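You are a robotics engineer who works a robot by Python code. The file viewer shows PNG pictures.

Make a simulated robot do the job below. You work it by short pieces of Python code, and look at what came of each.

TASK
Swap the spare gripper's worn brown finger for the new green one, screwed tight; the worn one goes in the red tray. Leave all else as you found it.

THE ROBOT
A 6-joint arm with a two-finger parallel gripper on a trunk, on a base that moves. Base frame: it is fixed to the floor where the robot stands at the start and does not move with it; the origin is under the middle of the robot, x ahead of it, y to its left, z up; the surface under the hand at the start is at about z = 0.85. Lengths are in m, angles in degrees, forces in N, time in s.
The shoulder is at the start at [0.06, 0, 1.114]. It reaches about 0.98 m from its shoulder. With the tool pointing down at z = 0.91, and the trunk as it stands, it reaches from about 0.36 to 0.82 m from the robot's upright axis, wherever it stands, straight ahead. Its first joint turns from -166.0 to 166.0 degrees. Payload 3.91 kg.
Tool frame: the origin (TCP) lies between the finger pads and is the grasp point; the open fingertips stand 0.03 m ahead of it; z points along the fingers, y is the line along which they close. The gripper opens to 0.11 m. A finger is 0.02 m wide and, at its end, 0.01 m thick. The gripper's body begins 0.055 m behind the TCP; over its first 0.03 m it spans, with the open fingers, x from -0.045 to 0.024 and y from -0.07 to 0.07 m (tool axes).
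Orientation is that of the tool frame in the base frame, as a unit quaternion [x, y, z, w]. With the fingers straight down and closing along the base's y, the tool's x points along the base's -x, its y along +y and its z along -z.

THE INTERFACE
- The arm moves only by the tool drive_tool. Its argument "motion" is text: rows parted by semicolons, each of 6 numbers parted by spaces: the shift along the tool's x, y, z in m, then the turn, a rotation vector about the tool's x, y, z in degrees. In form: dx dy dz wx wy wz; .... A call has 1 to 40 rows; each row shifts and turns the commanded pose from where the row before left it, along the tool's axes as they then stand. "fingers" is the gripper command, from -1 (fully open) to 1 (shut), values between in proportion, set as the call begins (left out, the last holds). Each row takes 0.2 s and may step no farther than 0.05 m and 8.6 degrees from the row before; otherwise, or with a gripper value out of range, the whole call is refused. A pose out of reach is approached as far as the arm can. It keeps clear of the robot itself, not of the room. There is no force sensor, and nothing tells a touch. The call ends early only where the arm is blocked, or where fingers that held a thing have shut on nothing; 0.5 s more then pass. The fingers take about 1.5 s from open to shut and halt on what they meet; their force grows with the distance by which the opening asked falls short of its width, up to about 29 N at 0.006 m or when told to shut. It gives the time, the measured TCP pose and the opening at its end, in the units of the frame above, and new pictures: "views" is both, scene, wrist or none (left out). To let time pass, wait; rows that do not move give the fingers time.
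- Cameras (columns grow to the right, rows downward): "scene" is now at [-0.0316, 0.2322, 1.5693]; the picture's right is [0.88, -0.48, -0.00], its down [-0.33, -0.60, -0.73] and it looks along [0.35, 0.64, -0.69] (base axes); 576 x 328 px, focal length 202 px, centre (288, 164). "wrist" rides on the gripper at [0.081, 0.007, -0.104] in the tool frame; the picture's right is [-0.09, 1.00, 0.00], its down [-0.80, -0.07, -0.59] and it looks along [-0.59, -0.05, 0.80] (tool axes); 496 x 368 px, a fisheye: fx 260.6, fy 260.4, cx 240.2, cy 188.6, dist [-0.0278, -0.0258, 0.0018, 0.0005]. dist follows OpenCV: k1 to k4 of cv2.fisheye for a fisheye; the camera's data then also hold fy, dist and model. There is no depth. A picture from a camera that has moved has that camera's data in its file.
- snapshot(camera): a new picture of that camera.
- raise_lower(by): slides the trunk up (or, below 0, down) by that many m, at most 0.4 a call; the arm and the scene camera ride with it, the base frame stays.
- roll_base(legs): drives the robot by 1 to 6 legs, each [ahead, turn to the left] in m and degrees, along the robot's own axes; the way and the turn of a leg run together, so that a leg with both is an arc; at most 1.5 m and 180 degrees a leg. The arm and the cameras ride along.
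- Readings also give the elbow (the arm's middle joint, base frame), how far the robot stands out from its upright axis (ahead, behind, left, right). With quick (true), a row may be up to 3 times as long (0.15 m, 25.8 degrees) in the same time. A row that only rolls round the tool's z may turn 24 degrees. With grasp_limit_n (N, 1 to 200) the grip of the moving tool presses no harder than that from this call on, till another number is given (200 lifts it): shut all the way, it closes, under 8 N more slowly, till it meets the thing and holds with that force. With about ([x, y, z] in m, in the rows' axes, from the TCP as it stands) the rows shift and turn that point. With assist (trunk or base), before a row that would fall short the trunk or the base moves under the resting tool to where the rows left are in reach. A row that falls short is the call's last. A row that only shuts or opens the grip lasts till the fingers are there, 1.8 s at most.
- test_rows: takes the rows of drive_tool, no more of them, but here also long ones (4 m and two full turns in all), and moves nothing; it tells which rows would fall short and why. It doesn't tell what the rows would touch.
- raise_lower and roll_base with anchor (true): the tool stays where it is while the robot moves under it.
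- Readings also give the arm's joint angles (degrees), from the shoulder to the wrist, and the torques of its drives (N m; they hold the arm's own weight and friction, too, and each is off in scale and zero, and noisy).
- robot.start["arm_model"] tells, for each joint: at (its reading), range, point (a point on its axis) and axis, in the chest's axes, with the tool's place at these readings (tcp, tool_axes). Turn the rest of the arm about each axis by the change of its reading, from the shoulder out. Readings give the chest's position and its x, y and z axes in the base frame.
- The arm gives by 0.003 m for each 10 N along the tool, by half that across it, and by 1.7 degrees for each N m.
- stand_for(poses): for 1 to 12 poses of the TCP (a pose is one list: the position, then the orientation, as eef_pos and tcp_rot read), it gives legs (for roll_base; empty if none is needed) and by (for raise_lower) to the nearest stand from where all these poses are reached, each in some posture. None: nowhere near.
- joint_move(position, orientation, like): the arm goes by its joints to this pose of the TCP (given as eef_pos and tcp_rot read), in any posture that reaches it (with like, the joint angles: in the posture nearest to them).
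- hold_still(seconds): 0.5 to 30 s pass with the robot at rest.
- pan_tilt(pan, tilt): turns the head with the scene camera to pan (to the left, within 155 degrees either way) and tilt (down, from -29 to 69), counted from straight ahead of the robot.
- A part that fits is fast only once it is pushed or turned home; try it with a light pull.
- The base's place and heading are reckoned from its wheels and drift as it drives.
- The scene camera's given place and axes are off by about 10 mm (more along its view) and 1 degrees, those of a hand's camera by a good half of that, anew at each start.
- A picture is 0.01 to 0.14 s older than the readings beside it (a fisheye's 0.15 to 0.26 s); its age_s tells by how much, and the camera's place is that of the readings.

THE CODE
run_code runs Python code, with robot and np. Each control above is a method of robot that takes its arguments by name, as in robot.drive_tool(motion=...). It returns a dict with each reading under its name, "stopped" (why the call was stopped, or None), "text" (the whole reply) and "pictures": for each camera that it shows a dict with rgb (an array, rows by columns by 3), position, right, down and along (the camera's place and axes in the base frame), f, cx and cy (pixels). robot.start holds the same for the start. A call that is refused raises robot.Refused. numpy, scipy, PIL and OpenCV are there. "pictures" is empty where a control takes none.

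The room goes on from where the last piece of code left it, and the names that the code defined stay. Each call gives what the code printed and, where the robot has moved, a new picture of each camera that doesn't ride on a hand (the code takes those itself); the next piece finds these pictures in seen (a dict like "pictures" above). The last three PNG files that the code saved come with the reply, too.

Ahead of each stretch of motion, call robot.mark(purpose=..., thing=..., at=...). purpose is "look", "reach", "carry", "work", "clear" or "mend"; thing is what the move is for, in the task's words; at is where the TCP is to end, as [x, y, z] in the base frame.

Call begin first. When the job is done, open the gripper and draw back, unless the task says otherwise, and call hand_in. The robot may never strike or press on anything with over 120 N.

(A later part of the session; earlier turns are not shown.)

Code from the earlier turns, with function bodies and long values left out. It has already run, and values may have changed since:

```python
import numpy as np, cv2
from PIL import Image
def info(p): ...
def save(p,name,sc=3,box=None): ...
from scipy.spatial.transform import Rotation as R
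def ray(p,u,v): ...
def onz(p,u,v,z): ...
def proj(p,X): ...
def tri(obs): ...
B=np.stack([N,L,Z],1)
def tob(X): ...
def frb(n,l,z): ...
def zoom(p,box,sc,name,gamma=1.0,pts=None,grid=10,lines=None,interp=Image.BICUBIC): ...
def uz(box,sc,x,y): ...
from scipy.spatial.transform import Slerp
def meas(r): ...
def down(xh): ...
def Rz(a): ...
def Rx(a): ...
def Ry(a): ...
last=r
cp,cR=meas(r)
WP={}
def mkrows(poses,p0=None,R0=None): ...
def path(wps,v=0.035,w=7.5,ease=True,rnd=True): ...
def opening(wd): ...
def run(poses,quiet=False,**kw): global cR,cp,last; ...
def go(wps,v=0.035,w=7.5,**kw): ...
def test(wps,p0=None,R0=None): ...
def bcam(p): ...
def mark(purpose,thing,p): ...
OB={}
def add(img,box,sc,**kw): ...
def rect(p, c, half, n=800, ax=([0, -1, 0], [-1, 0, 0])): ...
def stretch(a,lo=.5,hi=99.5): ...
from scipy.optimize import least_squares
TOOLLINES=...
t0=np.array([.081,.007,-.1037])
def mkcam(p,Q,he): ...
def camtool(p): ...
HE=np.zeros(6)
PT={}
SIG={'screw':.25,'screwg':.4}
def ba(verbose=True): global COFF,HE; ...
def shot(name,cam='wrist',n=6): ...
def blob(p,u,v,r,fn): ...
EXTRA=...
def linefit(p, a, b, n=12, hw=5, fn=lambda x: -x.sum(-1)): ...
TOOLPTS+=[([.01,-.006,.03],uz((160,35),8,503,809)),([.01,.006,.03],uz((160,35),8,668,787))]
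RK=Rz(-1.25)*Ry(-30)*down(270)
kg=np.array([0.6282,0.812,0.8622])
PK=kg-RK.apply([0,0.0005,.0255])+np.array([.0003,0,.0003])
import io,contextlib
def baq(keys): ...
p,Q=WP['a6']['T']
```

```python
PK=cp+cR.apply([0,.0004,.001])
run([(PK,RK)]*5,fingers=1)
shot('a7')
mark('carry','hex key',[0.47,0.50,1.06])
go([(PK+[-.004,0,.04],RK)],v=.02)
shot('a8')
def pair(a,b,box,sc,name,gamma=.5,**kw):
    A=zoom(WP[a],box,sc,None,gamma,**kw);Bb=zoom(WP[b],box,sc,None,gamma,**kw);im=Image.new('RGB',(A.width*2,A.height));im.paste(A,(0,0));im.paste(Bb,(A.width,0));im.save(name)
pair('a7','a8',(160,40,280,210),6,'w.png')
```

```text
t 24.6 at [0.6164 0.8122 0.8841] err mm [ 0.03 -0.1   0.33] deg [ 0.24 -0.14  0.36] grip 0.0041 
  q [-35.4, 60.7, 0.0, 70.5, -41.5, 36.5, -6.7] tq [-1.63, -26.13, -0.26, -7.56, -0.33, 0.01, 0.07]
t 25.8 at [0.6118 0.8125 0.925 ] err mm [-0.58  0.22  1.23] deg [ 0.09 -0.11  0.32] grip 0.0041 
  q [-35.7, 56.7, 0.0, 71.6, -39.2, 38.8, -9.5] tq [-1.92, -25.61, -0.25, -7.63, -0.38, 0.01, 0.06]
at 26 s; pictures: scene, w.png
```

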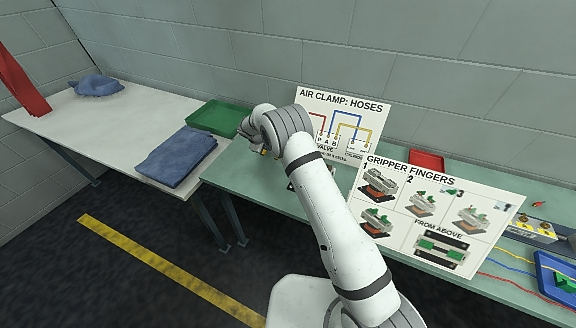

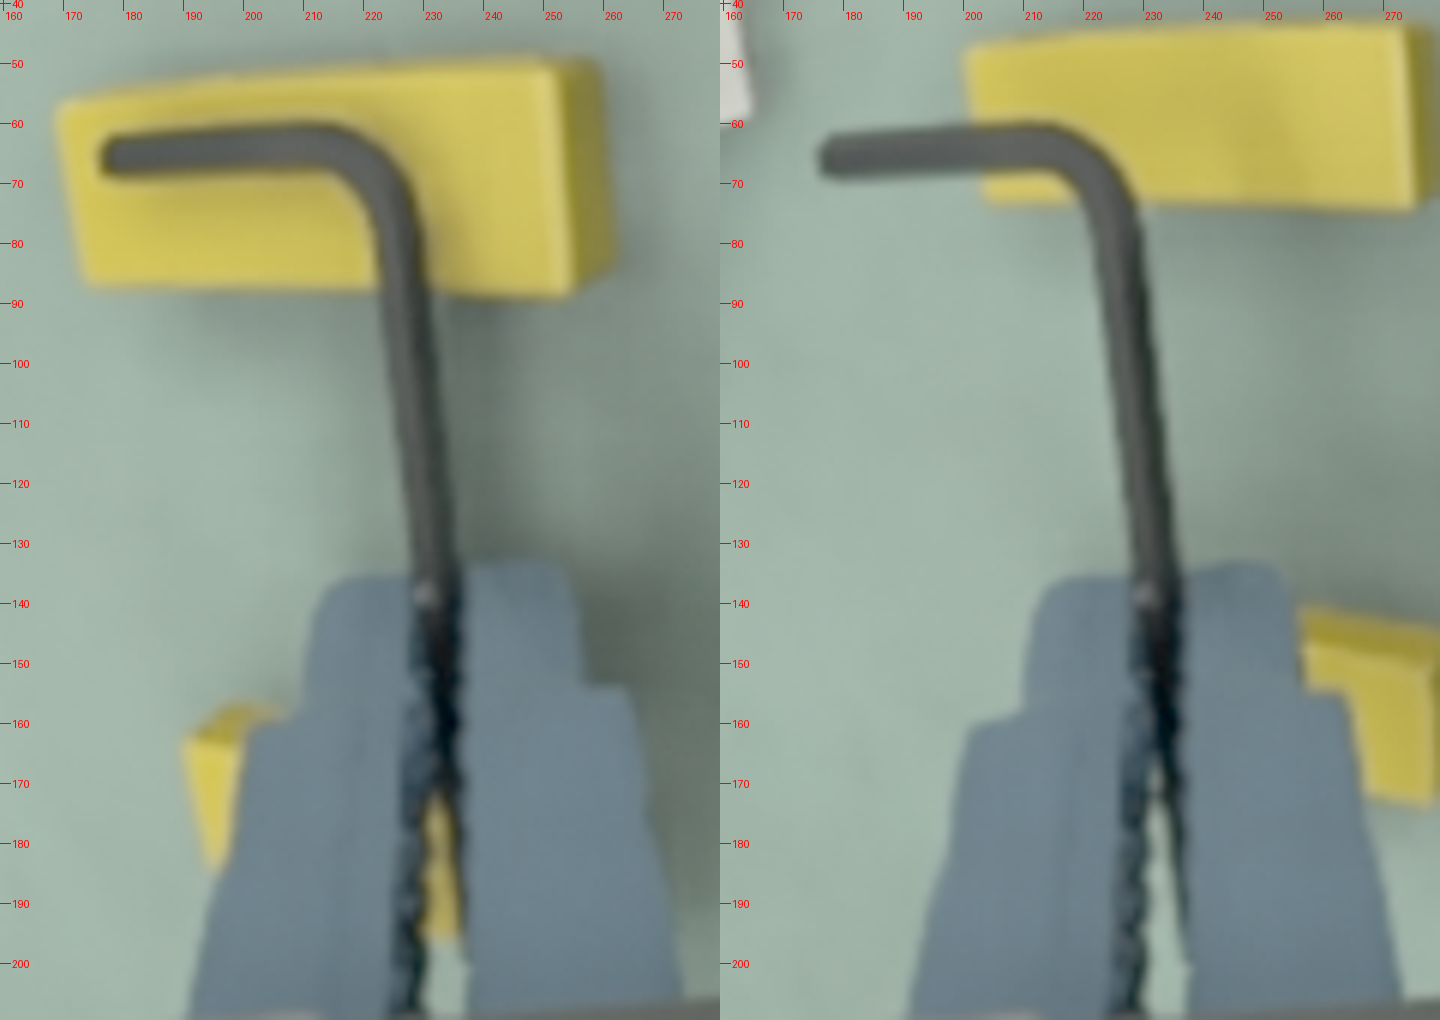

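```python
def hexphase(p,c,r0=.0019,r1=.0028):
    a=np.radians(np.arange(0,360,3));out=[]
    g=np.asarray(p['rgb'],np.float32).mean(2)
    for r_ in np.linspace(r0,r1,6):
        uv=proj(p,np.array(c)+r_*np.stack([np.cos(a),np.sin(a),0*a],1)).astype(np.float32)
        f=cv2.remap(g,uv[None,:,0],uv[None,:,1],cv2.INTER_CUBIC)[0];h=(f*np.exp(6j*a)).mean();out.append((round(r_*1e3,2),round(abs(h),2),round(np.degrees(np.angle(h))/6,1)))
    return np.array(out)
print(hexphase(WP['a2'],PT['screw']))
for n,(u,v,z) in dict(p1b=(396,57,.851),p1back=(373,292,.851),p1top=(215,427,1.11)).items(): print(n,onz(WP['a0'],u/2.5-.5,v/2.5-.5,z))
print('brown top',tri([(WP['a2'],*uz((150,0),6,385,735)),(WP['a1'],*uz((150,50),12,548,893))]))
for i in ('a3','a4','a5','a6'): print(i,onz(WP[i],*OB['ktip'][i],.8625+.0017),onz(WP[i],*OB['kend'].get(i,(0,0)),.8625+.0017))
AM=robot.start['arm_model']
def fk(q,r=None):
    r=r or last
    T=np.eye(4);pts=[];axs=[]
    for i in range(7):
        ax=np.array(AM['axis'][i]);pt=np.array(AM['point'][i]);pts.append(T[:3,:3]@pt+T[:3,3]);axs.append(T[:3,:3]@ax)
        if i==2: continue
        Rm=R.from_rotvec(ax/np.linalg.norm(ax)*np.radians(q[i]-AM['at'][i])).as_matrix();Ti=np.eye(4);Ti[:3,:3]=Rm;Ti[:3,3]=pt-Rm@pt;T=T@Ti
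    C=B.T@np.array(r['chest axes']).T;c0=tob(r['chest position'])
    return c0+C@(T[:3,:3]@AM['tcp']+T[:3,3]),R.from_matrix(C@T[:3,:3]@np.array(AM['tool_axes']).T),c0+np.array(pts)@C.T,np.array(axs)@C.T
def ik(p,Q,q0):
    def f(x):
        a,b,_,_=fk(np.insert(x,2,0));return np.r_[(a-p)*5,(b*Q.inv()).as_rotvec()]
    s_=least_squares(f,np.delete(np.array(q0,float),2));return np.insert(s_.x,2,0),s_.cost
def sim(poses,step=2):
    q=last['joint angles']
    for i,(p,Q) in enumerate(poses):
        q,c=ik(p,Q,q)
        if i%step==0 or i==len(poses)-1: print(np.round(q),'%.0e'%c,'tcp',np.round(p,3),'cam',np.round(p+Q.apply(t0),3),'wr',np.round(p+Q.apply([0,0,-.205]),3))
print(fk(last['joint angles'])[0],cp)
TIP=np.array([.0553,-.0279,.0407])
def RI(h): return Rz(h+180)*Ry(60)*down(270)
def keypose(tip,h): Q=RI(h);return (np.array(tip)-Q.apply(TIP),Q)
SC=PT['screw'].copy()
goal=keypose(SC+[0,0,.04],-30)
print(np.degrees((cR.inv()*goal[1]).magnitude()))
sl=Slerp([0,1],R.concatenate([cR,goal[1]]))
wps=[([.56,.78,1.04],sl(.2)),([.50,.62,1.11],sl(.6)),goal]
sim(path(wps));test(wps)
```

```text
[[ 1.9   0.12 -8.1 ]
 [ 2.08  0.3  -6.5 ]
 [ 2.26  0.57 -5.8 ]
 [ 2.44  0.75 -5.7 ]
 [ 2.62  0.68 -5.8 ]
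 [ 2.8   0.48 -7.6 ]]
p1b [0.3805 0.3942 0.851 ]
p1back [0.5713 0.3914 0.851 ]
p1top [0.5335 0.3906 1.11  ]
brown top (array([0.5448, 0.5245, 1.013 ]), [array([ 0.5, -0.9]), array([0. , 0.4])])
a3 [0.6593 0.7555 0.8642] [0.6276 0.8482 0.8642]
a4 [0.6596 0.756  0.8642] [0.6273 0.8471 0.8642]
a5 [0.6597 0.756  0.8642] [0.6274 0.8472 0.8642]
a6 [0.6601 0.7558 0.8642] [1.3514 0.3605 0.8642]
[0.6127 0.8107 0.9244] [0.6123 0.8123 0.9238]
159.77849881656735
[-36.  55.   0.  72. -37.  41. -15.] 3e-22 tcp [0.606 0.808 0.939] cam [0.551 0.73  1.029] wr [0.505 0.814 1.117]
[-37.  49.   0.  74. -34.  49. -32.] 9e-21 tcp [0.582 0.793 0.992] cam [0.545 0.725 1.099] wr [0.488 0.814 1.173]
[-39.  44.   0.  76. -33.  57. -47.] 4e-23 tcp [0.558 0.776 1.042] cam [0.539 0.722 1.161] wr [0.469 0.813 1.222]
[-38.  40.   0.  82. -35.  60. -59.] 9e-24 tcp [0.545 0.739 1.058] cam [0.539 0.705 1.185] wr [0.456 0.792 1.235]
[-38.  35.   0.  88. -38.  63. -70.] 6e-24 tcp [0.531 0.702 1.074] cam [0.536 0.691 1.205] wr [0.44  0.77  1.245]
[-39.  31.   0.  94. -42.  65. -81.] 2e-24 tcp [0.517 0.665 1.09 ] cam [0.528 0.679 1.221] wr [0.421 0.746 1.253]
[-39.  26.   0. 101. -47.  66. -92.] 2e-25 tcp [0.503 0.628 1.106] cam [0.516 0.667 1.232] wr [0.4   0.719 1.258]
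[ -38.   24.    0.  108.  -53.   65. -101.] 1e-23 tcp [0.498 0.592 1.103] cam [0.508 0.655 1.219] wr [0.385 0.689 1.244]
[ -37.   22.    0.  116.  -61.   63. -108.] 4e-24 tcp [0.496 0.556 1.095] cam [0.498 0.639 1.197] wr [0.372 0.656 1.223]
[ -35.   20.    0.  123.  -69.   61. -115.] 3e-24 tcp [0.494 0.519 1.086] cam [0.484 0.619 1.172] wr [0.358 0.618 1.203]
[ -33.   18.    0.  131.  -80.   59. -120.] 3e-23 tcp [0.492 0.483 1.077] cam [0.467 0.593 1.145] wr [0.344 0.577 1.185]
[ -31.   17.    0.  135.  -86.   58. -123.] 7e-15 tcp [0.491 0.463 1.073] cam [0.457 0.577 1.131] wr [0.337 0.552 1.175]
every row is in reach
at 26 s; pictures: scene
```

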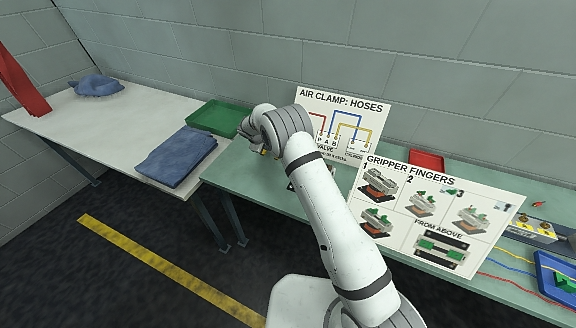

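```python
TIP=np.array([.0553,-.0284,.0406])
goal=keypose(SC+[0,0,.035],-36)
sl=Slerp([0,1],R.concatenate([cR,goal[1]]))
mark('carry','hex key',keypose(SC,-36)[0])
go([([.565,.785,1.04],sl(.2)),([.51,.63,1.10],sl(.62)),goal],v=.04,w=8.3)
save(shot('b0'),'w.png',2.5)
def circ(c,r,n=24,ph=0): a=np.radians(ph)+np.linspace(0,2*np.pi,n+1);return np.array(c)+r*np.stack([np.cos(a),np.sin(a),0*a],1)
def keylines(p,tip=None):
    tip=TIP if tip is None else tip
    P,Q=p['T'];ax=np.array([0,-.866,.5]);e1=np.array([1.,0,0]);e2=np.cross(ax,e1);a=np.linspace(0,2*np.pi,7)
    H=tip+.00231*(np.cos(a)[:,None]*e1+np.sin(a)[:,None]*e2)
    C=np.array([tip,tip-ax*.0325,tip-ax*.0325-e1*.02,tip-ax*.0325-e1*.045])
    return [proj(p,P+Q.apply(H)),proj(p,P+Q.apply(C))]
p=WP['b0'];u,v=proj(p,SC)[0].astype(int)
zoom(p,(u-50,max(0,v-55),u+100,v+70),8,'w2.png',.6,pts=proj(p,[PT[k] for k in PT]),lines=keylines(p))
```

```text
t 30.5 at [0.4873 0.4676 1.0675] err mm [-0.24 -0.58 -0.5 ] deg [ 0.27 -0.19 -0.17] grip 0.0041 
  q [-32.3, 19.4, 0.0, 132.3, -79.8, 61.0, -122.3] tq [-1.47, -13.26, -0.32, -4.89, -0.56, 0.78, 0.16]
at 30 s; pictures: scene, w.png, w2.png
```

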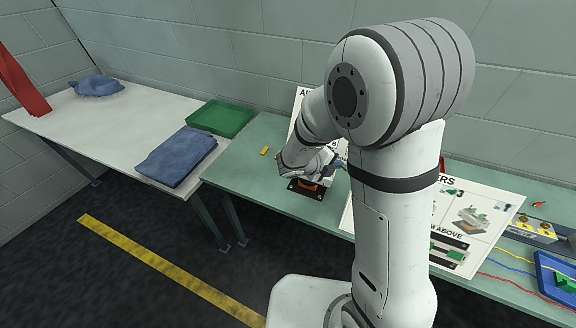

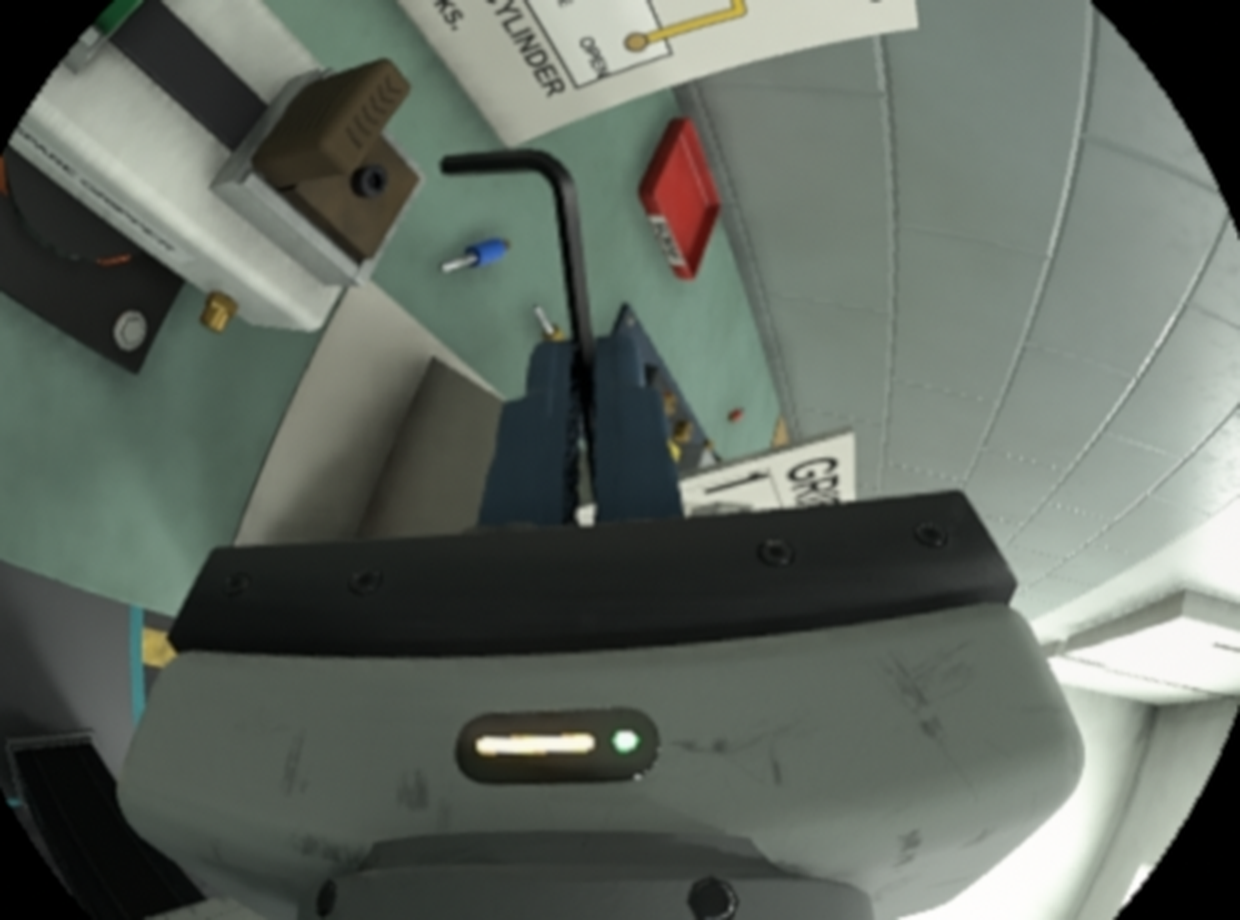

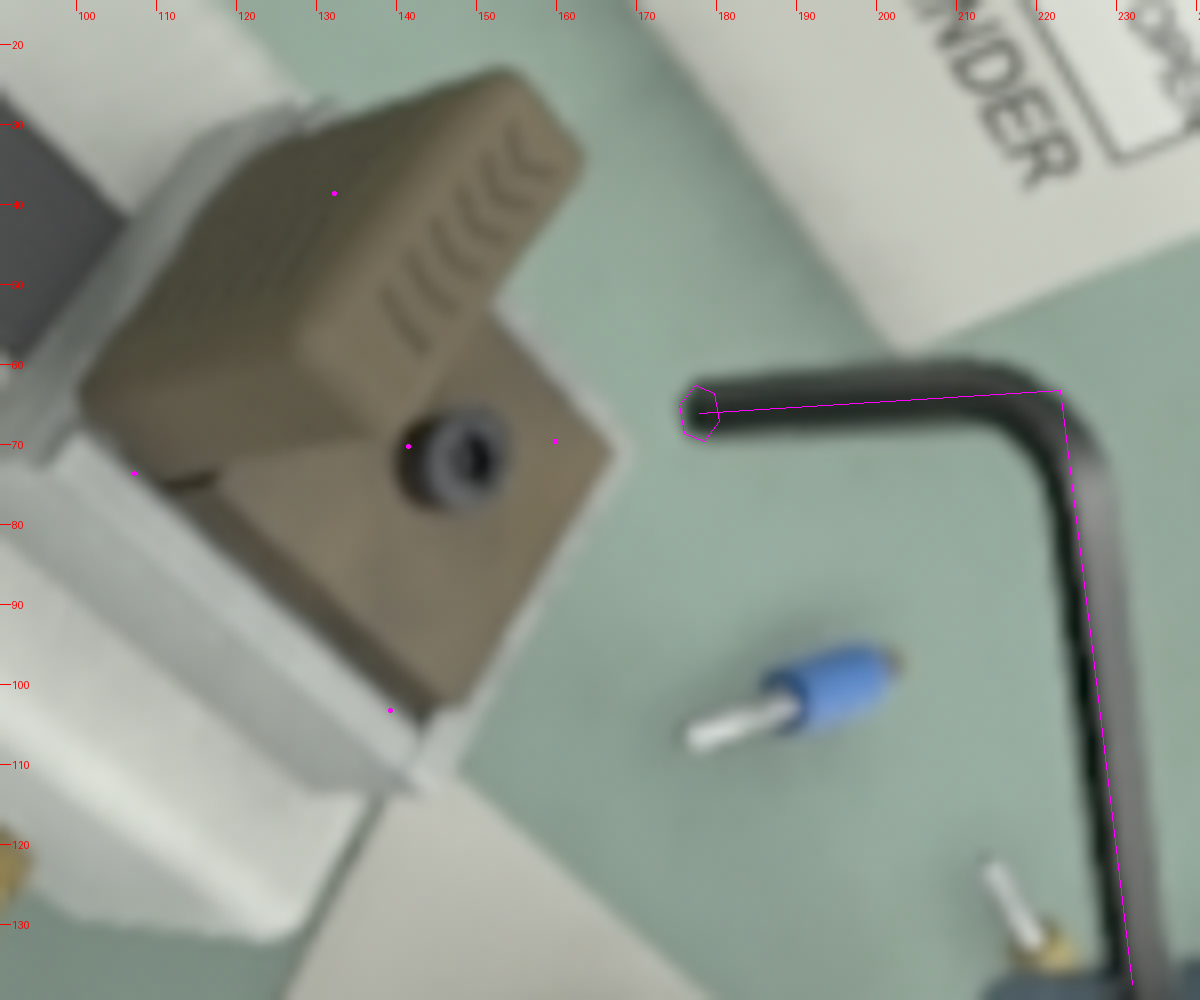

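```python
zoom(WP['b0'],(0,0,220,170),6,'w.png',.6,pts=proj(WP['b0'],[PT[k] for k in PT]))
zoom(WP['a1'],(0,0,170,200),6,'w2.png',.7)
zoom(WP['b0'],(190,0,360,200),6,'w3.png',.7)
```

```text
at 30 s; pictures: w.png, w2.png, w3.png
```

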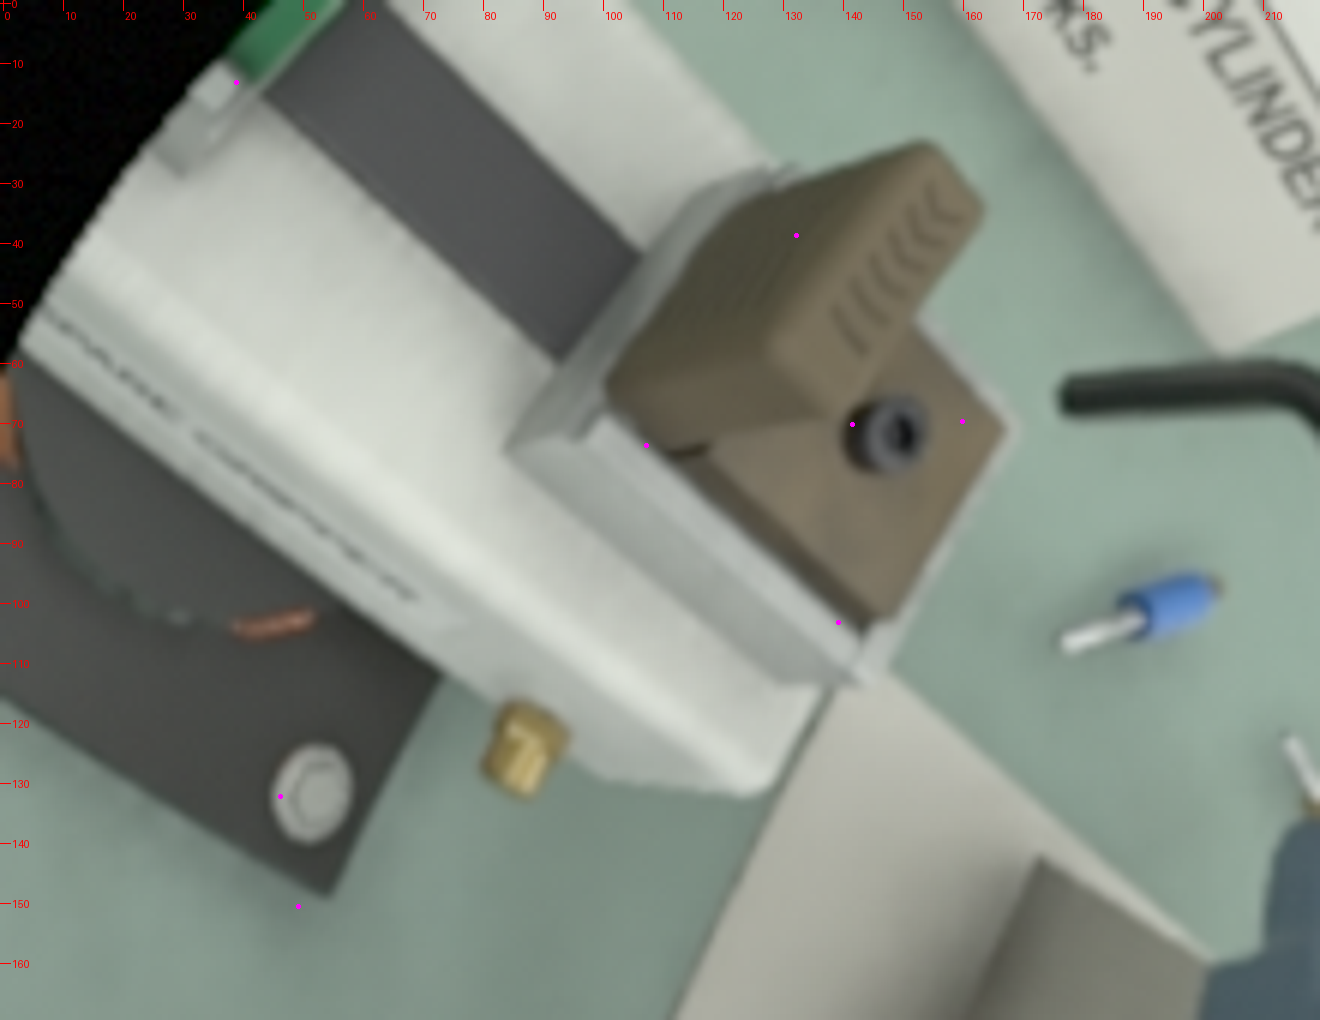

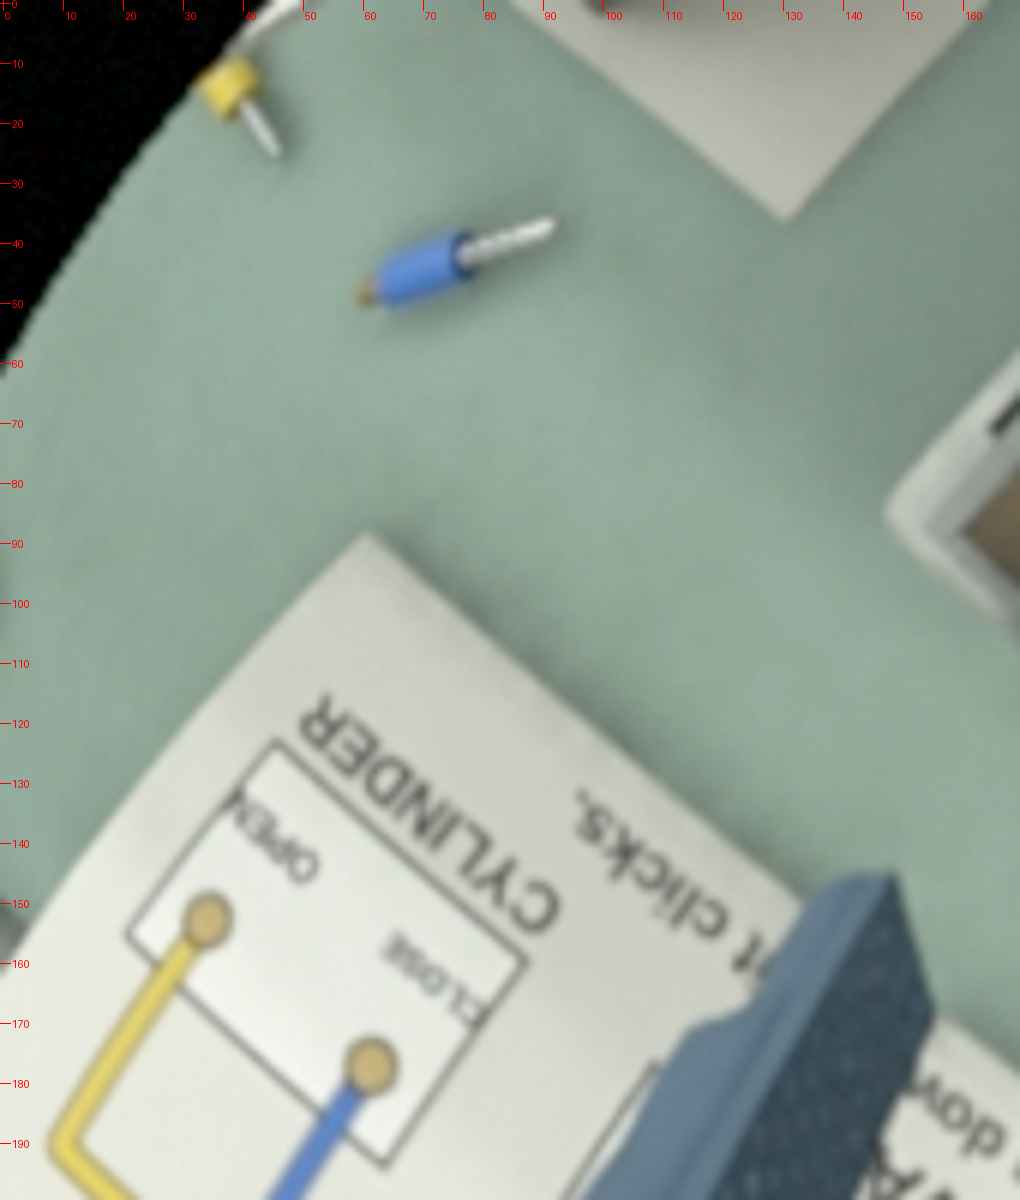

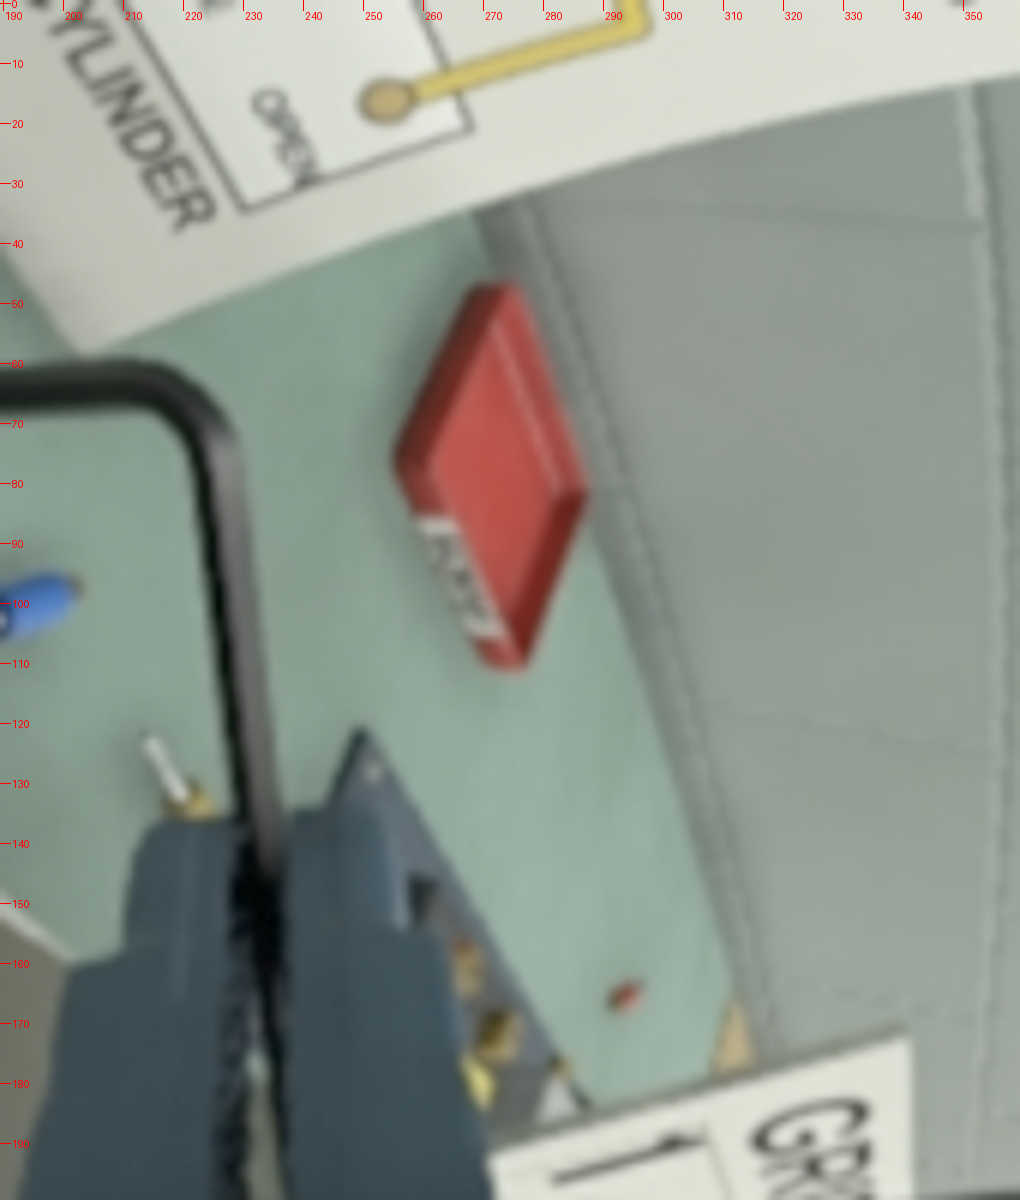

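```python
add('b0',(0,0),6,plF=(331,900),boltR=(314,793),slotF=(259,95),bfBO=(1010,428),bfFO=(880,632),bfFI=(706,459),p2r=(1224,359),pin=(1061,644),pinb=(1224,583),dot=(1095,68),ch1=(958,214),ch2=(938,237),ch3=(917,260))
OB['screw']['b0']=(148.9,71.8)
add('b0',(190,0),6,dopen=(387,102),bx1=(246,212),bx2=(474,129),p1t=(912,1035))
add('a1',(0,0),6,p2r=(367,530),pin=(556,223),pinb=(357,295),dot=(581,797),dopen=(208,921),bx1=(276,739),bx2=(125,934))
add('a2',(150,0),6,ch1=(388,737),ch2=(441,733),ch3=(496,729))
add('a1',(150,50),12,ch1=(553,893))
OB['p1t']['a0']=(215/2.5-.5,427/2.5-.5);OB['pin']['a0']=(312/2.5-.5,326/2.5-.5);OB['pinb']['a0']=(273/2.5-.5,376/2.5-.5)
ba()
```

```text
he [ -4.3031   1.6383 -14.4742] [-0.7381 -0.0357  0.2609] sd [0.2884 0.329  0.4769] [0.0808 0.0831 0.1001] cost 100.91374313172314 465
tool res [ 2.1 -0.7  2.1  0.3 -1.2 -0.2 -1.8  0.6  2.6 -1.1 -1.2  0.   1.6 -1.
 -0.4  0.4  0.8  2.2 -0.8 -2.8]
a0 -cmd [ 0.11 -0.04  0.36] [ 0.04 -0.05  0.02] -cam [-0.   -0.03 -0.23] [ 0.04 -0.03 -0.04] -eef [ 0.11 -0.04  0.36]
a1 -cmd [ 0.98 -0.45  0.51] [ 0.06  0.09 -0.15] -cam [-0.41 -0.22 -0.15] [ 0.04 -0.08  0.12] -eef [0.82 1.25 0.71]
a2 -cmd [-0.11 -0.52 -0.3 ] [-0.   -0.02 -0.03] -cam [ 0.02 -0.41  0.39] [-0.02 -0.    0.05] -eef [-0.08  0.75 -1.3 ]
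a3 -cmd [-0.57 -1.3  -0.46] [-0.17 -0.15  0.19] -cam [-0.1  -0.92 -0.24] [-0.02  0.1  -0.04] -eef [ 0.55 -1.33  0.54]
a4 -cmd [-0.43 -0.01 -0.63] [0.04 0.09 0.  ] -cam [-0.31 -0.8   0.87] [ 0.02 -0.03 -0.09] -eef [-0.45 -1.77 -0.63]
a5 -cmd [-0.46 -0.23 -0.36] [-0.03  0.12 -0.  ] -cam [-0.87  0.39  0.63] [-0.02 -0.05  0.01] -eef [ 0.15  0.02 -0.15]
a6 -cmd [ 0.33 -0.09 -0.09] [ 0.09 -0.13  0.19] -cam [ 0.42  0.27 -0.12] [-0.03  0.07 -0.  ] -eef [0.36 0.25 0.24]
b0 -cmd [-0.37  0.61 -1.03] [ 0.23 -0.1  -0.13] -cam [-0.01  1.45 -0.3 ] [-0.01  0.06  0.04] -eef [-0.13  1.19 -0.52]
screw [0.537  0.4994 0.9915] [0.4 0.4 0.8] {'a0': (-0.2, 0.1), 'a1': (0.0, -0.0), 'a2': (0.0, 0.0), 'b0': (-0.0, -0.0)}
screwg [0.5388 0.6231 0.9915] [0.6 0.7 1.1] {'a0': (-0.0, 0.1), 'a1': (0.0, -0.0)}
plF [0.4673 0.4824 0.8562] [0.5 0.6 1.3] {'a0': (-0.2, 0.1), 'a1': (-0.2, -0.0), 'a2': (-0.2, 0.0), 'b0': (-0.4, 0.3)}
plL [0.4695 0.642  0.8561] [0.6 0.7 1.3] {'a0': (0.5, 0.6), 'a1': (0.2, 0.1), 'a2': (-0.2, -0.2), 'a3': (0.4, -0.4)}
boltR [0.482  0.4972 0.8615] [0.6 0.8 3.2] {'a0': (-0.1, 0.3), 'a1': (-0.1, 0.1), 'b0': (-0.2, 0.2)}
boltL [0.4841 0.6272 0.8588] [1.  1.9 5.6] {'a0': (-0.0, -0.0), 'a1': (-0.0, 0.0)}
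gtBO [0.5533 0.6044 1.0145] [1.  1.  1.7] {'a0': (-0.5, -0.1), 'a1': (0.2, 0.3)}
gtBI [0.5533 0.5912 1.0146] [1.  0.9 1.7] {'a0': (0.7, 0.0), 'a1': (-0.3, -0.3)}
gtFO [0.5224 0.6039 1.0145] [0.8 1.  1.7] {'a0': (-0.6, 0.2), 'a1': (0.4, 0.1)}
gtFI [0.5224 0.5904 1.0146] [0.8 0.9 1.7] {'a0': (0.6, 0.3), 'a1': (-0.2, -0.5)}
gfFO [0.523  0.6424 0.9845] [0.5 0.6 0.8] {'a0': (0.5, 0.0), 'a1': (0.6, 0.7), 'a3': (-0.1, -0.8)}
gfBO [0.5559 0.6423 0.9846] [0.5 0.5 0.8] {'a0': (0.2, 0.4), 'a1': (-0.3, 0.5), 'a3': (0.4, -0.2)}
bfFO [0.5205 0.4816 0.9846] [0.4 0.5 0.8] {'a0': (-0.2, -0.3), 'a1': (-1.2, 0.1), 'a2': (0.6, 0.4), 'b0': (0.5, -0.4)}
bfBO [0.553  0.4808 0.9848] [0.5 0.5 0.8] {'a0': (-0.2, -0.2), 'a1': (0.0, -0.4), 'a2': (-0.5, 0.1), 'b0': (-0.9, 0.2)}
bfFI [0.5214 0.5174 0.9849] [0.4 0.4 0.8] {'a0': (-0.4, 0.1), 'a1': (0.3, 0.3), 'a2': (0.0, -1.0), 'b0': (-1.3, -0.8)}
slotF [0.5292 0.591  0.9638] [0.5 0.6 1.1] {'a0': (0.3, -0.7), 'a1': (0.5, -0.2), 'a2': (0.3, -0.6), 'b0': (0.5, -1.3)}
slotB [0.5471 0.5911 0.9635] [0.6 0.9 1.6] {'a0': (0.2, 0.1), 'a1': (-0.2, 0.3), 'a2': (0.2, -0.2)}
bfBI [0.5537 0.5176 0.9846] [0.5 0.4 0.8] {'a1': (-0.5, -0.4), 'a2': (0.1, 0.3)}
plBL [0.6094 0.6403 0.8562] [0.8 0.7 1.3] {'a2': (-0.2, 0.0), 'a3': (0.2, 0.0)}
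p2 [0.7154 0.7552 0.8554] [2.2 0.7 2.2] {'a3': (0.1, -0.2), 'a4': (-0.1, -0.6), 'a5': (0.0, 0.5)}
ktip [0.662  0.7556 0.8631] [1.2 0.5 1.5] {'a3': (-0.8, 0.1), 'a4': (-0.3, -0.2), 'a0': (0.1, 0.1), 'a5': (0.0, -0.1), 'a6': (0.7, 0.1)}
kend [0.6287 0.8488 0.8629] [1.1 1.2 1.5] {'a3': (-0.2, -0.4), 'a4': (-0.0, 0.4), 'a5': (0.1, -0.1)}
r1BR [0.6709 0.7486 0.8609] [1.2 0.5 1.4] {'a3': (0.2, 0.6), 'a4': (-0.1, -0.1), 'a0': (0.8, -0.0), 'a5': (-0.3, -0.4), 'a6': (0.0, -0.0)}
r1BL [0.6715 0.7707 0.8608] [1.3 0.6 1.4] {'a3': (0.3, 0.1), 'a4': (-0.0, 0.1), 'a0': (-0.0, 0.1), 'a5': (-0.0, -0.3), 'a6': (-0.1, 0.2)}
r1FR [0.6114 0.7495 0.8608] [0.8 0.5 1.5] {'a3': (-0.0, 1.4), 'a4': (-0.1, 0.4), 'a5': (0.3, 0.1), 'a6': (-0.3, 0.4)}
r1FL [0.6118 0.7715 0.861 ] [0.8 0.6 1.5] {'a3': (-0.0, -0.3), 'a4': (-0.2, -0.3), 'a5': (0.3, -0.4), 'a6': (-0.1, -0.1)}
r2BR [0.6721 0.8283 0.8609] [1.3 1.  1.5] {'a3': (0.0, 0.2), 'a4': (-0.1, 0.3), 'a5': (0.1, -0.4)}
r2BL [0.6725 0.8507 0.8609] [1.4 1.2 1.5] {'a3': (0.3, -0.2), 'a4': (-0.3, 0.2)}
r2FR [0.6124 0.8285 0.8609] [1.  1.1 1.5] {'a3': (-0.4, -0.1), 'a4': (0.3, 0.1)}
r2FL [0.6126 0.8509 0.8609] [1.  1.2 1.5] {'a3': (-0.2, -0.3), 'a4': (0.2, 0.2)}
d2 [0.772  0.7125 0.9473] [1.4 0.5 0.8] {'a3': (-0.0, -0.0), 'a4': (0.1, -0.3), 'a5': (-0.0, 0.3)}
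r1FLb [0.6118 0.7711 0.8516] [0.8 0.6 1.7] {'a5': (0.1, 0.5), 'a4': (0.3, -0.0), 'a6': (-0.3, 0.3)}
r1FRb [0.6115 0.7501 0.8517] [0.8 0.5 1.7] {'a5': (0.0, -0.5), 'a4': (0.2, -0.3), 'a6': (-0.0, -0.5)}
spot [0.6269 0.8005 0.8671] [1.7 1.4 2.7] {'a5': (-0.0, 0.4), 'a4': (0.2, -0.0), 'a3': (-0.0, -0.5), 'a6': (-0.1, -0.1)}
p2r [0.7118 0.334  0.855 ] [3.8 3.3 4.8] {'b0': (0.0, -0.0), 'a1': (0.0, -0.0)}
pin [0.6092 0.3352 0.8539] [1.9 2.5 3.9] {'b0': (-0.2, 0.2), 'a1': (-0.2, -0.2), 'a0': (0.3, 0.4)}
pinb [0.6584 0.2933 0.8581] [2.7 3.3 4.2] {'b0': (-0.0, 0.4), 'a1': (0.2, 0.9), 'a0': (-0.5, -0.3)}
dot [0.7217 0.4387 0.8694] [3.6 1.6 4. ] {'b0': (0.0, -0.1), 'a1': (0.0, -0.1)}
ch1 [0.5445 0.5235 1.0162] [0.5 0.4 0.8] {'b0': (-0.2, 0.8), 'a2': (-0.1, 0.1), 'a1': (-0.2, 0.5)}
ch2 [0.5414 0.5237 1.0159] [0.4 0.4 0.8] {'b0': (-0.1, 0.3), 'a2': (-0.1, 0.1)}
ch3 [0.5381 0.524  1.0155] [0.4 0.4 0.8] {'b0': (-0.0, 0.1), 'a2': (-0.1, 0.0)}
dopen [0.7699 0.3751 0.946 ] [4.3 2.5 3.1] {'b0': (0.1, -0.2), 'a1': (0.0, -0.2)}
bx1 [0.7444 0.3579 0.9062] [4.1 2.8 3.8] {'b0': (0.0, -0.0), 'a1': (0.0, -0.0)}
bx2 [0.7785 0.3573 0.9618] [4.5 2.8 3. ] {'b0': (-0.0, 0.0), 'a1': (-0.0, 0.0)}
p1t [0.5318 0.3907 1.1143] [0.8 1.2 0.8] {'b0': (0.3, -0.3), 'a0': (-0.1, -0.6)}
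at 30 s; pictures: none, as the robot has not moved
```

```python
FG=np.zeros(3)
def ba(verbose=True):
    global HE,COFF,FG
    ims=sorted({i for o in OB.values() if len(o)>1 for i in o});ks=[k for k,o in OB.items() if len(o)>1]
    ct={i:camtool(WP[i]) for i in ims}
    X0=[PT[k] if k in PT else tri([(WP[i],*uv) for i,uv in OB[k].items()])[0] for k in ks]
    x0=np.r_[HE,np.zeros(6),FG,np.zeros(6*len(ims)),np.ravel(X0)];n0=15
    def un(x):
        he=x[:6];d=x[n0:n0+6*len(ims)].reshape(-1,6)
        T={i:(WP[i]['cp']+d[j,:3],R.from_rotvec(d[j,3:])*WP[i]['cR']) for j,i in enumerate(ims)}
        return he,x[6:12],d,T,dict(zip(ks,x[n0+6*len(ims):].reshape(-1,3)))
    KK={i:[k for k in ks if i in OB[k]] for i in ims}
    def f(x):
        he,off,d,T,P=un(x);fg=x[12:15];o=[he[:3]/.007,he[3:]/.01,off[:3]/.001,off[3:]/.002]
        c=mkcam(np.zeros(3),R.identity(),he)
        for X,uv in TOOLPTS:o.append((proj(c,X+np.sign(X)*fg)[0]-uv)/.6)
        for xy,uv in TOOLLINES:
            a,b=ray(c,*uv);nn=np.cross(b,[0,0,1]);nn/=np.linalg.norm(nn);o.append([(np.r_[xy+np.sign(xy)*fg[:2],0]-a)@nn/.0004])
        o.append(fg/[.001,.0004,.004])
        for j,i in enumerate(ims):
            p,Q=T[i];c=mkcam(p,Q,he);w=WP[i];k_=w.get('loose',1)
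            o+=[(d[j,:3]-off[:3])/.0005/k_,(d[j,3:]-off[3:])/.003/k_,(p-w['mp'])/.0008,(p-ct[i][0])/.0007,(Q*w['mR'].inv()).as_rotvec()/.002,(Q*ct[i][1].inv()).as_rotvec()/.0012]
            kk=KK[i]
            o.append(((proj(c,[P[k] for k in kk])-[OB[k][i] for k in kk])/np.array([[SIG.get(k,.5)] for k in kk])).ravel())
        for g in EXTRA:o.append(np.atleast_1d(g(P)))
        return np.concatenate(o)
    s_=least_squares(f,x0,x_scale=.001,loss='soft_l1',f_scale=2)
    he,off,d,T,P=un(s_.x);HE=he.copy();COFF=off.copy();FG=s_.x[12:15].copy();PT.update(P)
    sd=np.sqrt(np.diag(np.linalg.inv(s_.jac.T@s_.jac)))
    for i in ims: WP[i].update(mkcam(*T[i],he));WP[i]['T']=T[i]
    if verbose:
        print('he',he[:3]*1e3,np.degrees(he[3:]),'sd',sd[:3]*1e3,np.degrees(sd[3:6]),'cost',s_.cost,len(s_.fun),'fg',FG*1e3,sd[12:15]*1e3)
        print('tool res',np.round(s_.fun[12:12+2*len(TOOLPTS)+len(TOOLLINES)],1))
        for j,i in enumerate(ims):print(i,'-cmd',np.round(d[j,:3]*1e3,2),np.round(np.degrees(d[j,3:]),2),'-cam',np.round((T[i][0]-ct[i][0])*1e3,2),np.round((T[i][1]*ct[i][1].inv()).as_rotvec(degrees=True),2),'-eef',np.round((T[i][0]-WP[i]['mp'])*1e3,2))
        for j,k in enumerate(ks):print(k,P[k],np.round(sd[n0+6*len(ims)+3*j:][:3]*1e3,1),{i:tuple(np.round(proj(WP[i],P[k])[0]-uv,1).tolist()) for i,uv in OB[k].items()})
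baq(list(WP)+['tool','screw','ktip','kend','r1FLb','r1FL','bfFO','bfBO','bfFI','bfBI','ch1','gtFO','plF','p1t'])
p,Q=WP['a6']['T'];print(Q.inv().apply([PT[k]-p for k in('ktip','kend','spot')]))
```

```text
he [ -3.9993   1.7338 -16.7414] [-0.7824 -0.0467  0.2564] sd [0.2863 0.2694 0.5751] [0.0697 0.0714 0.0842] cost 97.14884533852317 468 fg [-0.1996  0.861  -1.763 ] [0.1597 0.1704 0.7123]
tool res [ 0.6 -0.   0.4  0.1 -0.3  0.3 -0.9  0.1  0.5 -0.4  0.3  0.5 -0.7 -0.3
a0 -cmd [-0.14 -0.15  0.14] [ 0.02 -0.02  0.02] -cam [-0.26 -0.14 -0.45] [ 0.02 -0.   -0.04] -eef [-0.14 -0.15  0.14]
a1 -cmd [ 0.8  -0.43  0.31] [ 0.05  0.12 -0.18] -cam [-0.59 -0.2  -0.35] [ 0.03 -0.05  0.1 ] -eef [0.64 1.27 0.51]
a2 -cmd [-0.31 -0.33 -0.54] [-0.01 -0.02 -0.05] -cam [-0.18 -0.22  0.15] [-0.02  0.    0.03] -eef [-0.28  0.94 -1.54]
a3 -cmd [-0.64 -1.1  -0.68] [-0.2  -0.16  0.21] -cam [-0.17 -0.71 -0.46] [-0.05  0.09 -0.02] -eef [ 0.49 -1.12  0.32]
a4 -cmd [-0.25  0.08 -0.45] [0.03 0.1  0.03] -cam [-0.13 -0.7   1.06] [ 0.01 -0.02 -0.07] -eef [-0.27 -1.67 -0.45]
a5 -cmd [-0.3  -0.09 -0.33] [-0.03  0.14  0.  ] -cam [-0.72  0.53  0.66] [-0.03 -0.03  0.01] -eef [ 0.31  0.15 -0.12]
a6 -cmd [ 0.45  0.02 -0.07] [ 0.1  -0.16  0.22] -cam [ 0.53  0.38 -0.1 ] [-0.02  0.04  0.02] -eef [0.47 0.37 0.26]
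b0 -cmd [ 0.03 -0.1  -0.51] [ 0.23 -0.13 -0.18] -cam [0.39 0.74 0.21] [ 0.    0.03 -0.01] -eef [ 0.27  0.48 -0.01]
screw [0.5366 0.4994 0.9926] [0.3 0.3 0.7] {'a0': (-0.1, 0.0), 'a1': (0.1, -0.1), 'a2': (-0.0, 0.0), 'b0': (0.0, -0.0)}
plF [0.4667 0.4826 0.8579] [0.5 0.5 1.2] {'a0': (-0.2, 0.2), 'a1': (-0.2, 0.1), 'a2': (-0.1, 0.2), 'b0': (-0.1, 0.4)}
gtFO [0.522  0.6041 1.0161] [0.7 0.9 1.6] {'a0': (-0.5, 0.3), 'a1': (0.4, 0.1)}
bfFO [0.52   0.4815 0.986 ] [0.4 0.4 0.7] {'a0': (-0.2, -0.4), 'a1': (-1.2, 0.1), 'a2': (0.7, 0.5), 'b0': (0.8, -0.4)}
bfBO [0.5527 0.4807 0.9862] [0.4 0.4 0.8] {'a0': (-0.3, -0.2), 'a1': (-0.0, -0.4), 'a2': (-0.4, 0.2), 'b0': (-0.6, 0.2)}
bfFI [0.5209 0.5175 0.9863] [0.4 0.4 0.7] {'a0': (-0.3, 0.1), 'a1': (0.3, 0.3), 'a2': (0.1, -0.9), 'b0': (-0.9, -0.7)}
bfBI [0.5534 0.5177 0.986 ] [0.4 0.4 0.8] {'a1': (-0.5, -0.3), 'a2': (0.1, 0.3)}
ktip [0.6614 0.7556 0.8642] [1.1 0.5 1.3] {'a3': (-0.8, -0.0), 'a4': (-0.3, -0.2), 'a0': (-0.0, -0.0), 'a5': (-0.0, -0.1), 'a6': (0.8, 0.2)}
kend [0.628  0.8493 0.8639] [0.9 1.1 1.3] {'a3': (-0.1, -0.3), 'a4': (-0.0, 0.4), 'a5': (0.0, -0.1)}
r1FL [0.6111 0.7716 0.862 ] [0.7 0.5 1.3] {'a3': (0.1, -0.4), 'a4': (-0.2, -0.2), 'a5': (0.3, -0.3), 'a6': (-0.1, -0.1)}
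r1FLb [0.6111 0.7712 0.8525] [0.7 0.6 1.4] {'a5': (0.1, 0.5), 'a4': (0.4, -0.1), 'a6': (-0.3, 0.3)}
ch1 [0.5443 0.5237 1.0174] [0.4 0.3 0.7] {'b0': (-0.2, 0.7), 'a2': (-0.1, 0.1), 'a1': (-0.1, 0.6)}
p1t [0.531  0.3907 1.1161] [0.7 1.  0.8] {'b0': (0.3, -0.4), 'a0': (-0.1, -0.8)}
[[ 0.0559 -0.0293  0.0407]
 [-0.0372  0.0012  0.0234]
 [ 0.0113 -0.0002  0.0196]]
at 30 s; pictures: none, as the robot has not moved
```

```python
def toolray(u,v,z):
    o,d=ray(mkcam(np.zeros(3),R.identity(),HE),u,v);return o+d*(z-o[2])/d[2]
TIP=toolray(177.9,65.5,.0394);print(TIP)
SC=PT['screw'].copy()
mark('work','hex key in the screw',keypose(SC-[0,0,.003],-36)[0])
go([keypose(SC+[0,0,.005],-36)],v=.012)
def look(name,sc=16,hw=32,c=None,gamma=.55,rad=.0048,fn='w.png',ph=-6):
    p=shot(name) if name not in WP else WP[name];c=SC if c is None else c
    u,v=proj(p,c)[0].astype(int);box=(u-hw+8,v-hw+8,u+hw,v+hw-8)
    A=zoom(p,box,sc,None,gamma);Bb=zoom(p,box,sc,None,gamma,pts=proj(p,[PT[k] for k in PT]),lines=keylines(p)+[proj(p,circ(c,rad)),proj(p,circ(c,.0025,6,ph))])
    im=Image.new('RGB',(A.width*2,A.height));im.paste(A,(0,0));im.paste(Bb,(A.width,0));im.save(fn)
look('b1')
```

```text
[ 0.0564 -0.0292  0.0394]
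t 31.7 at [0.4866 0.4647 1.0421] err mm [-1.03 -0.49 -0.52] deg [ 0.27 -0.19 -0.17] grip 0.0041 
  q [-32.1, 22.9, 0.0, 133.1, -82.4, 60.3, -117.5] tq [-2.02, -13.12, -0.31, -4.64, -0.35, 0.9, 0.16]
at 32 s; pictures: scene, w.png
```

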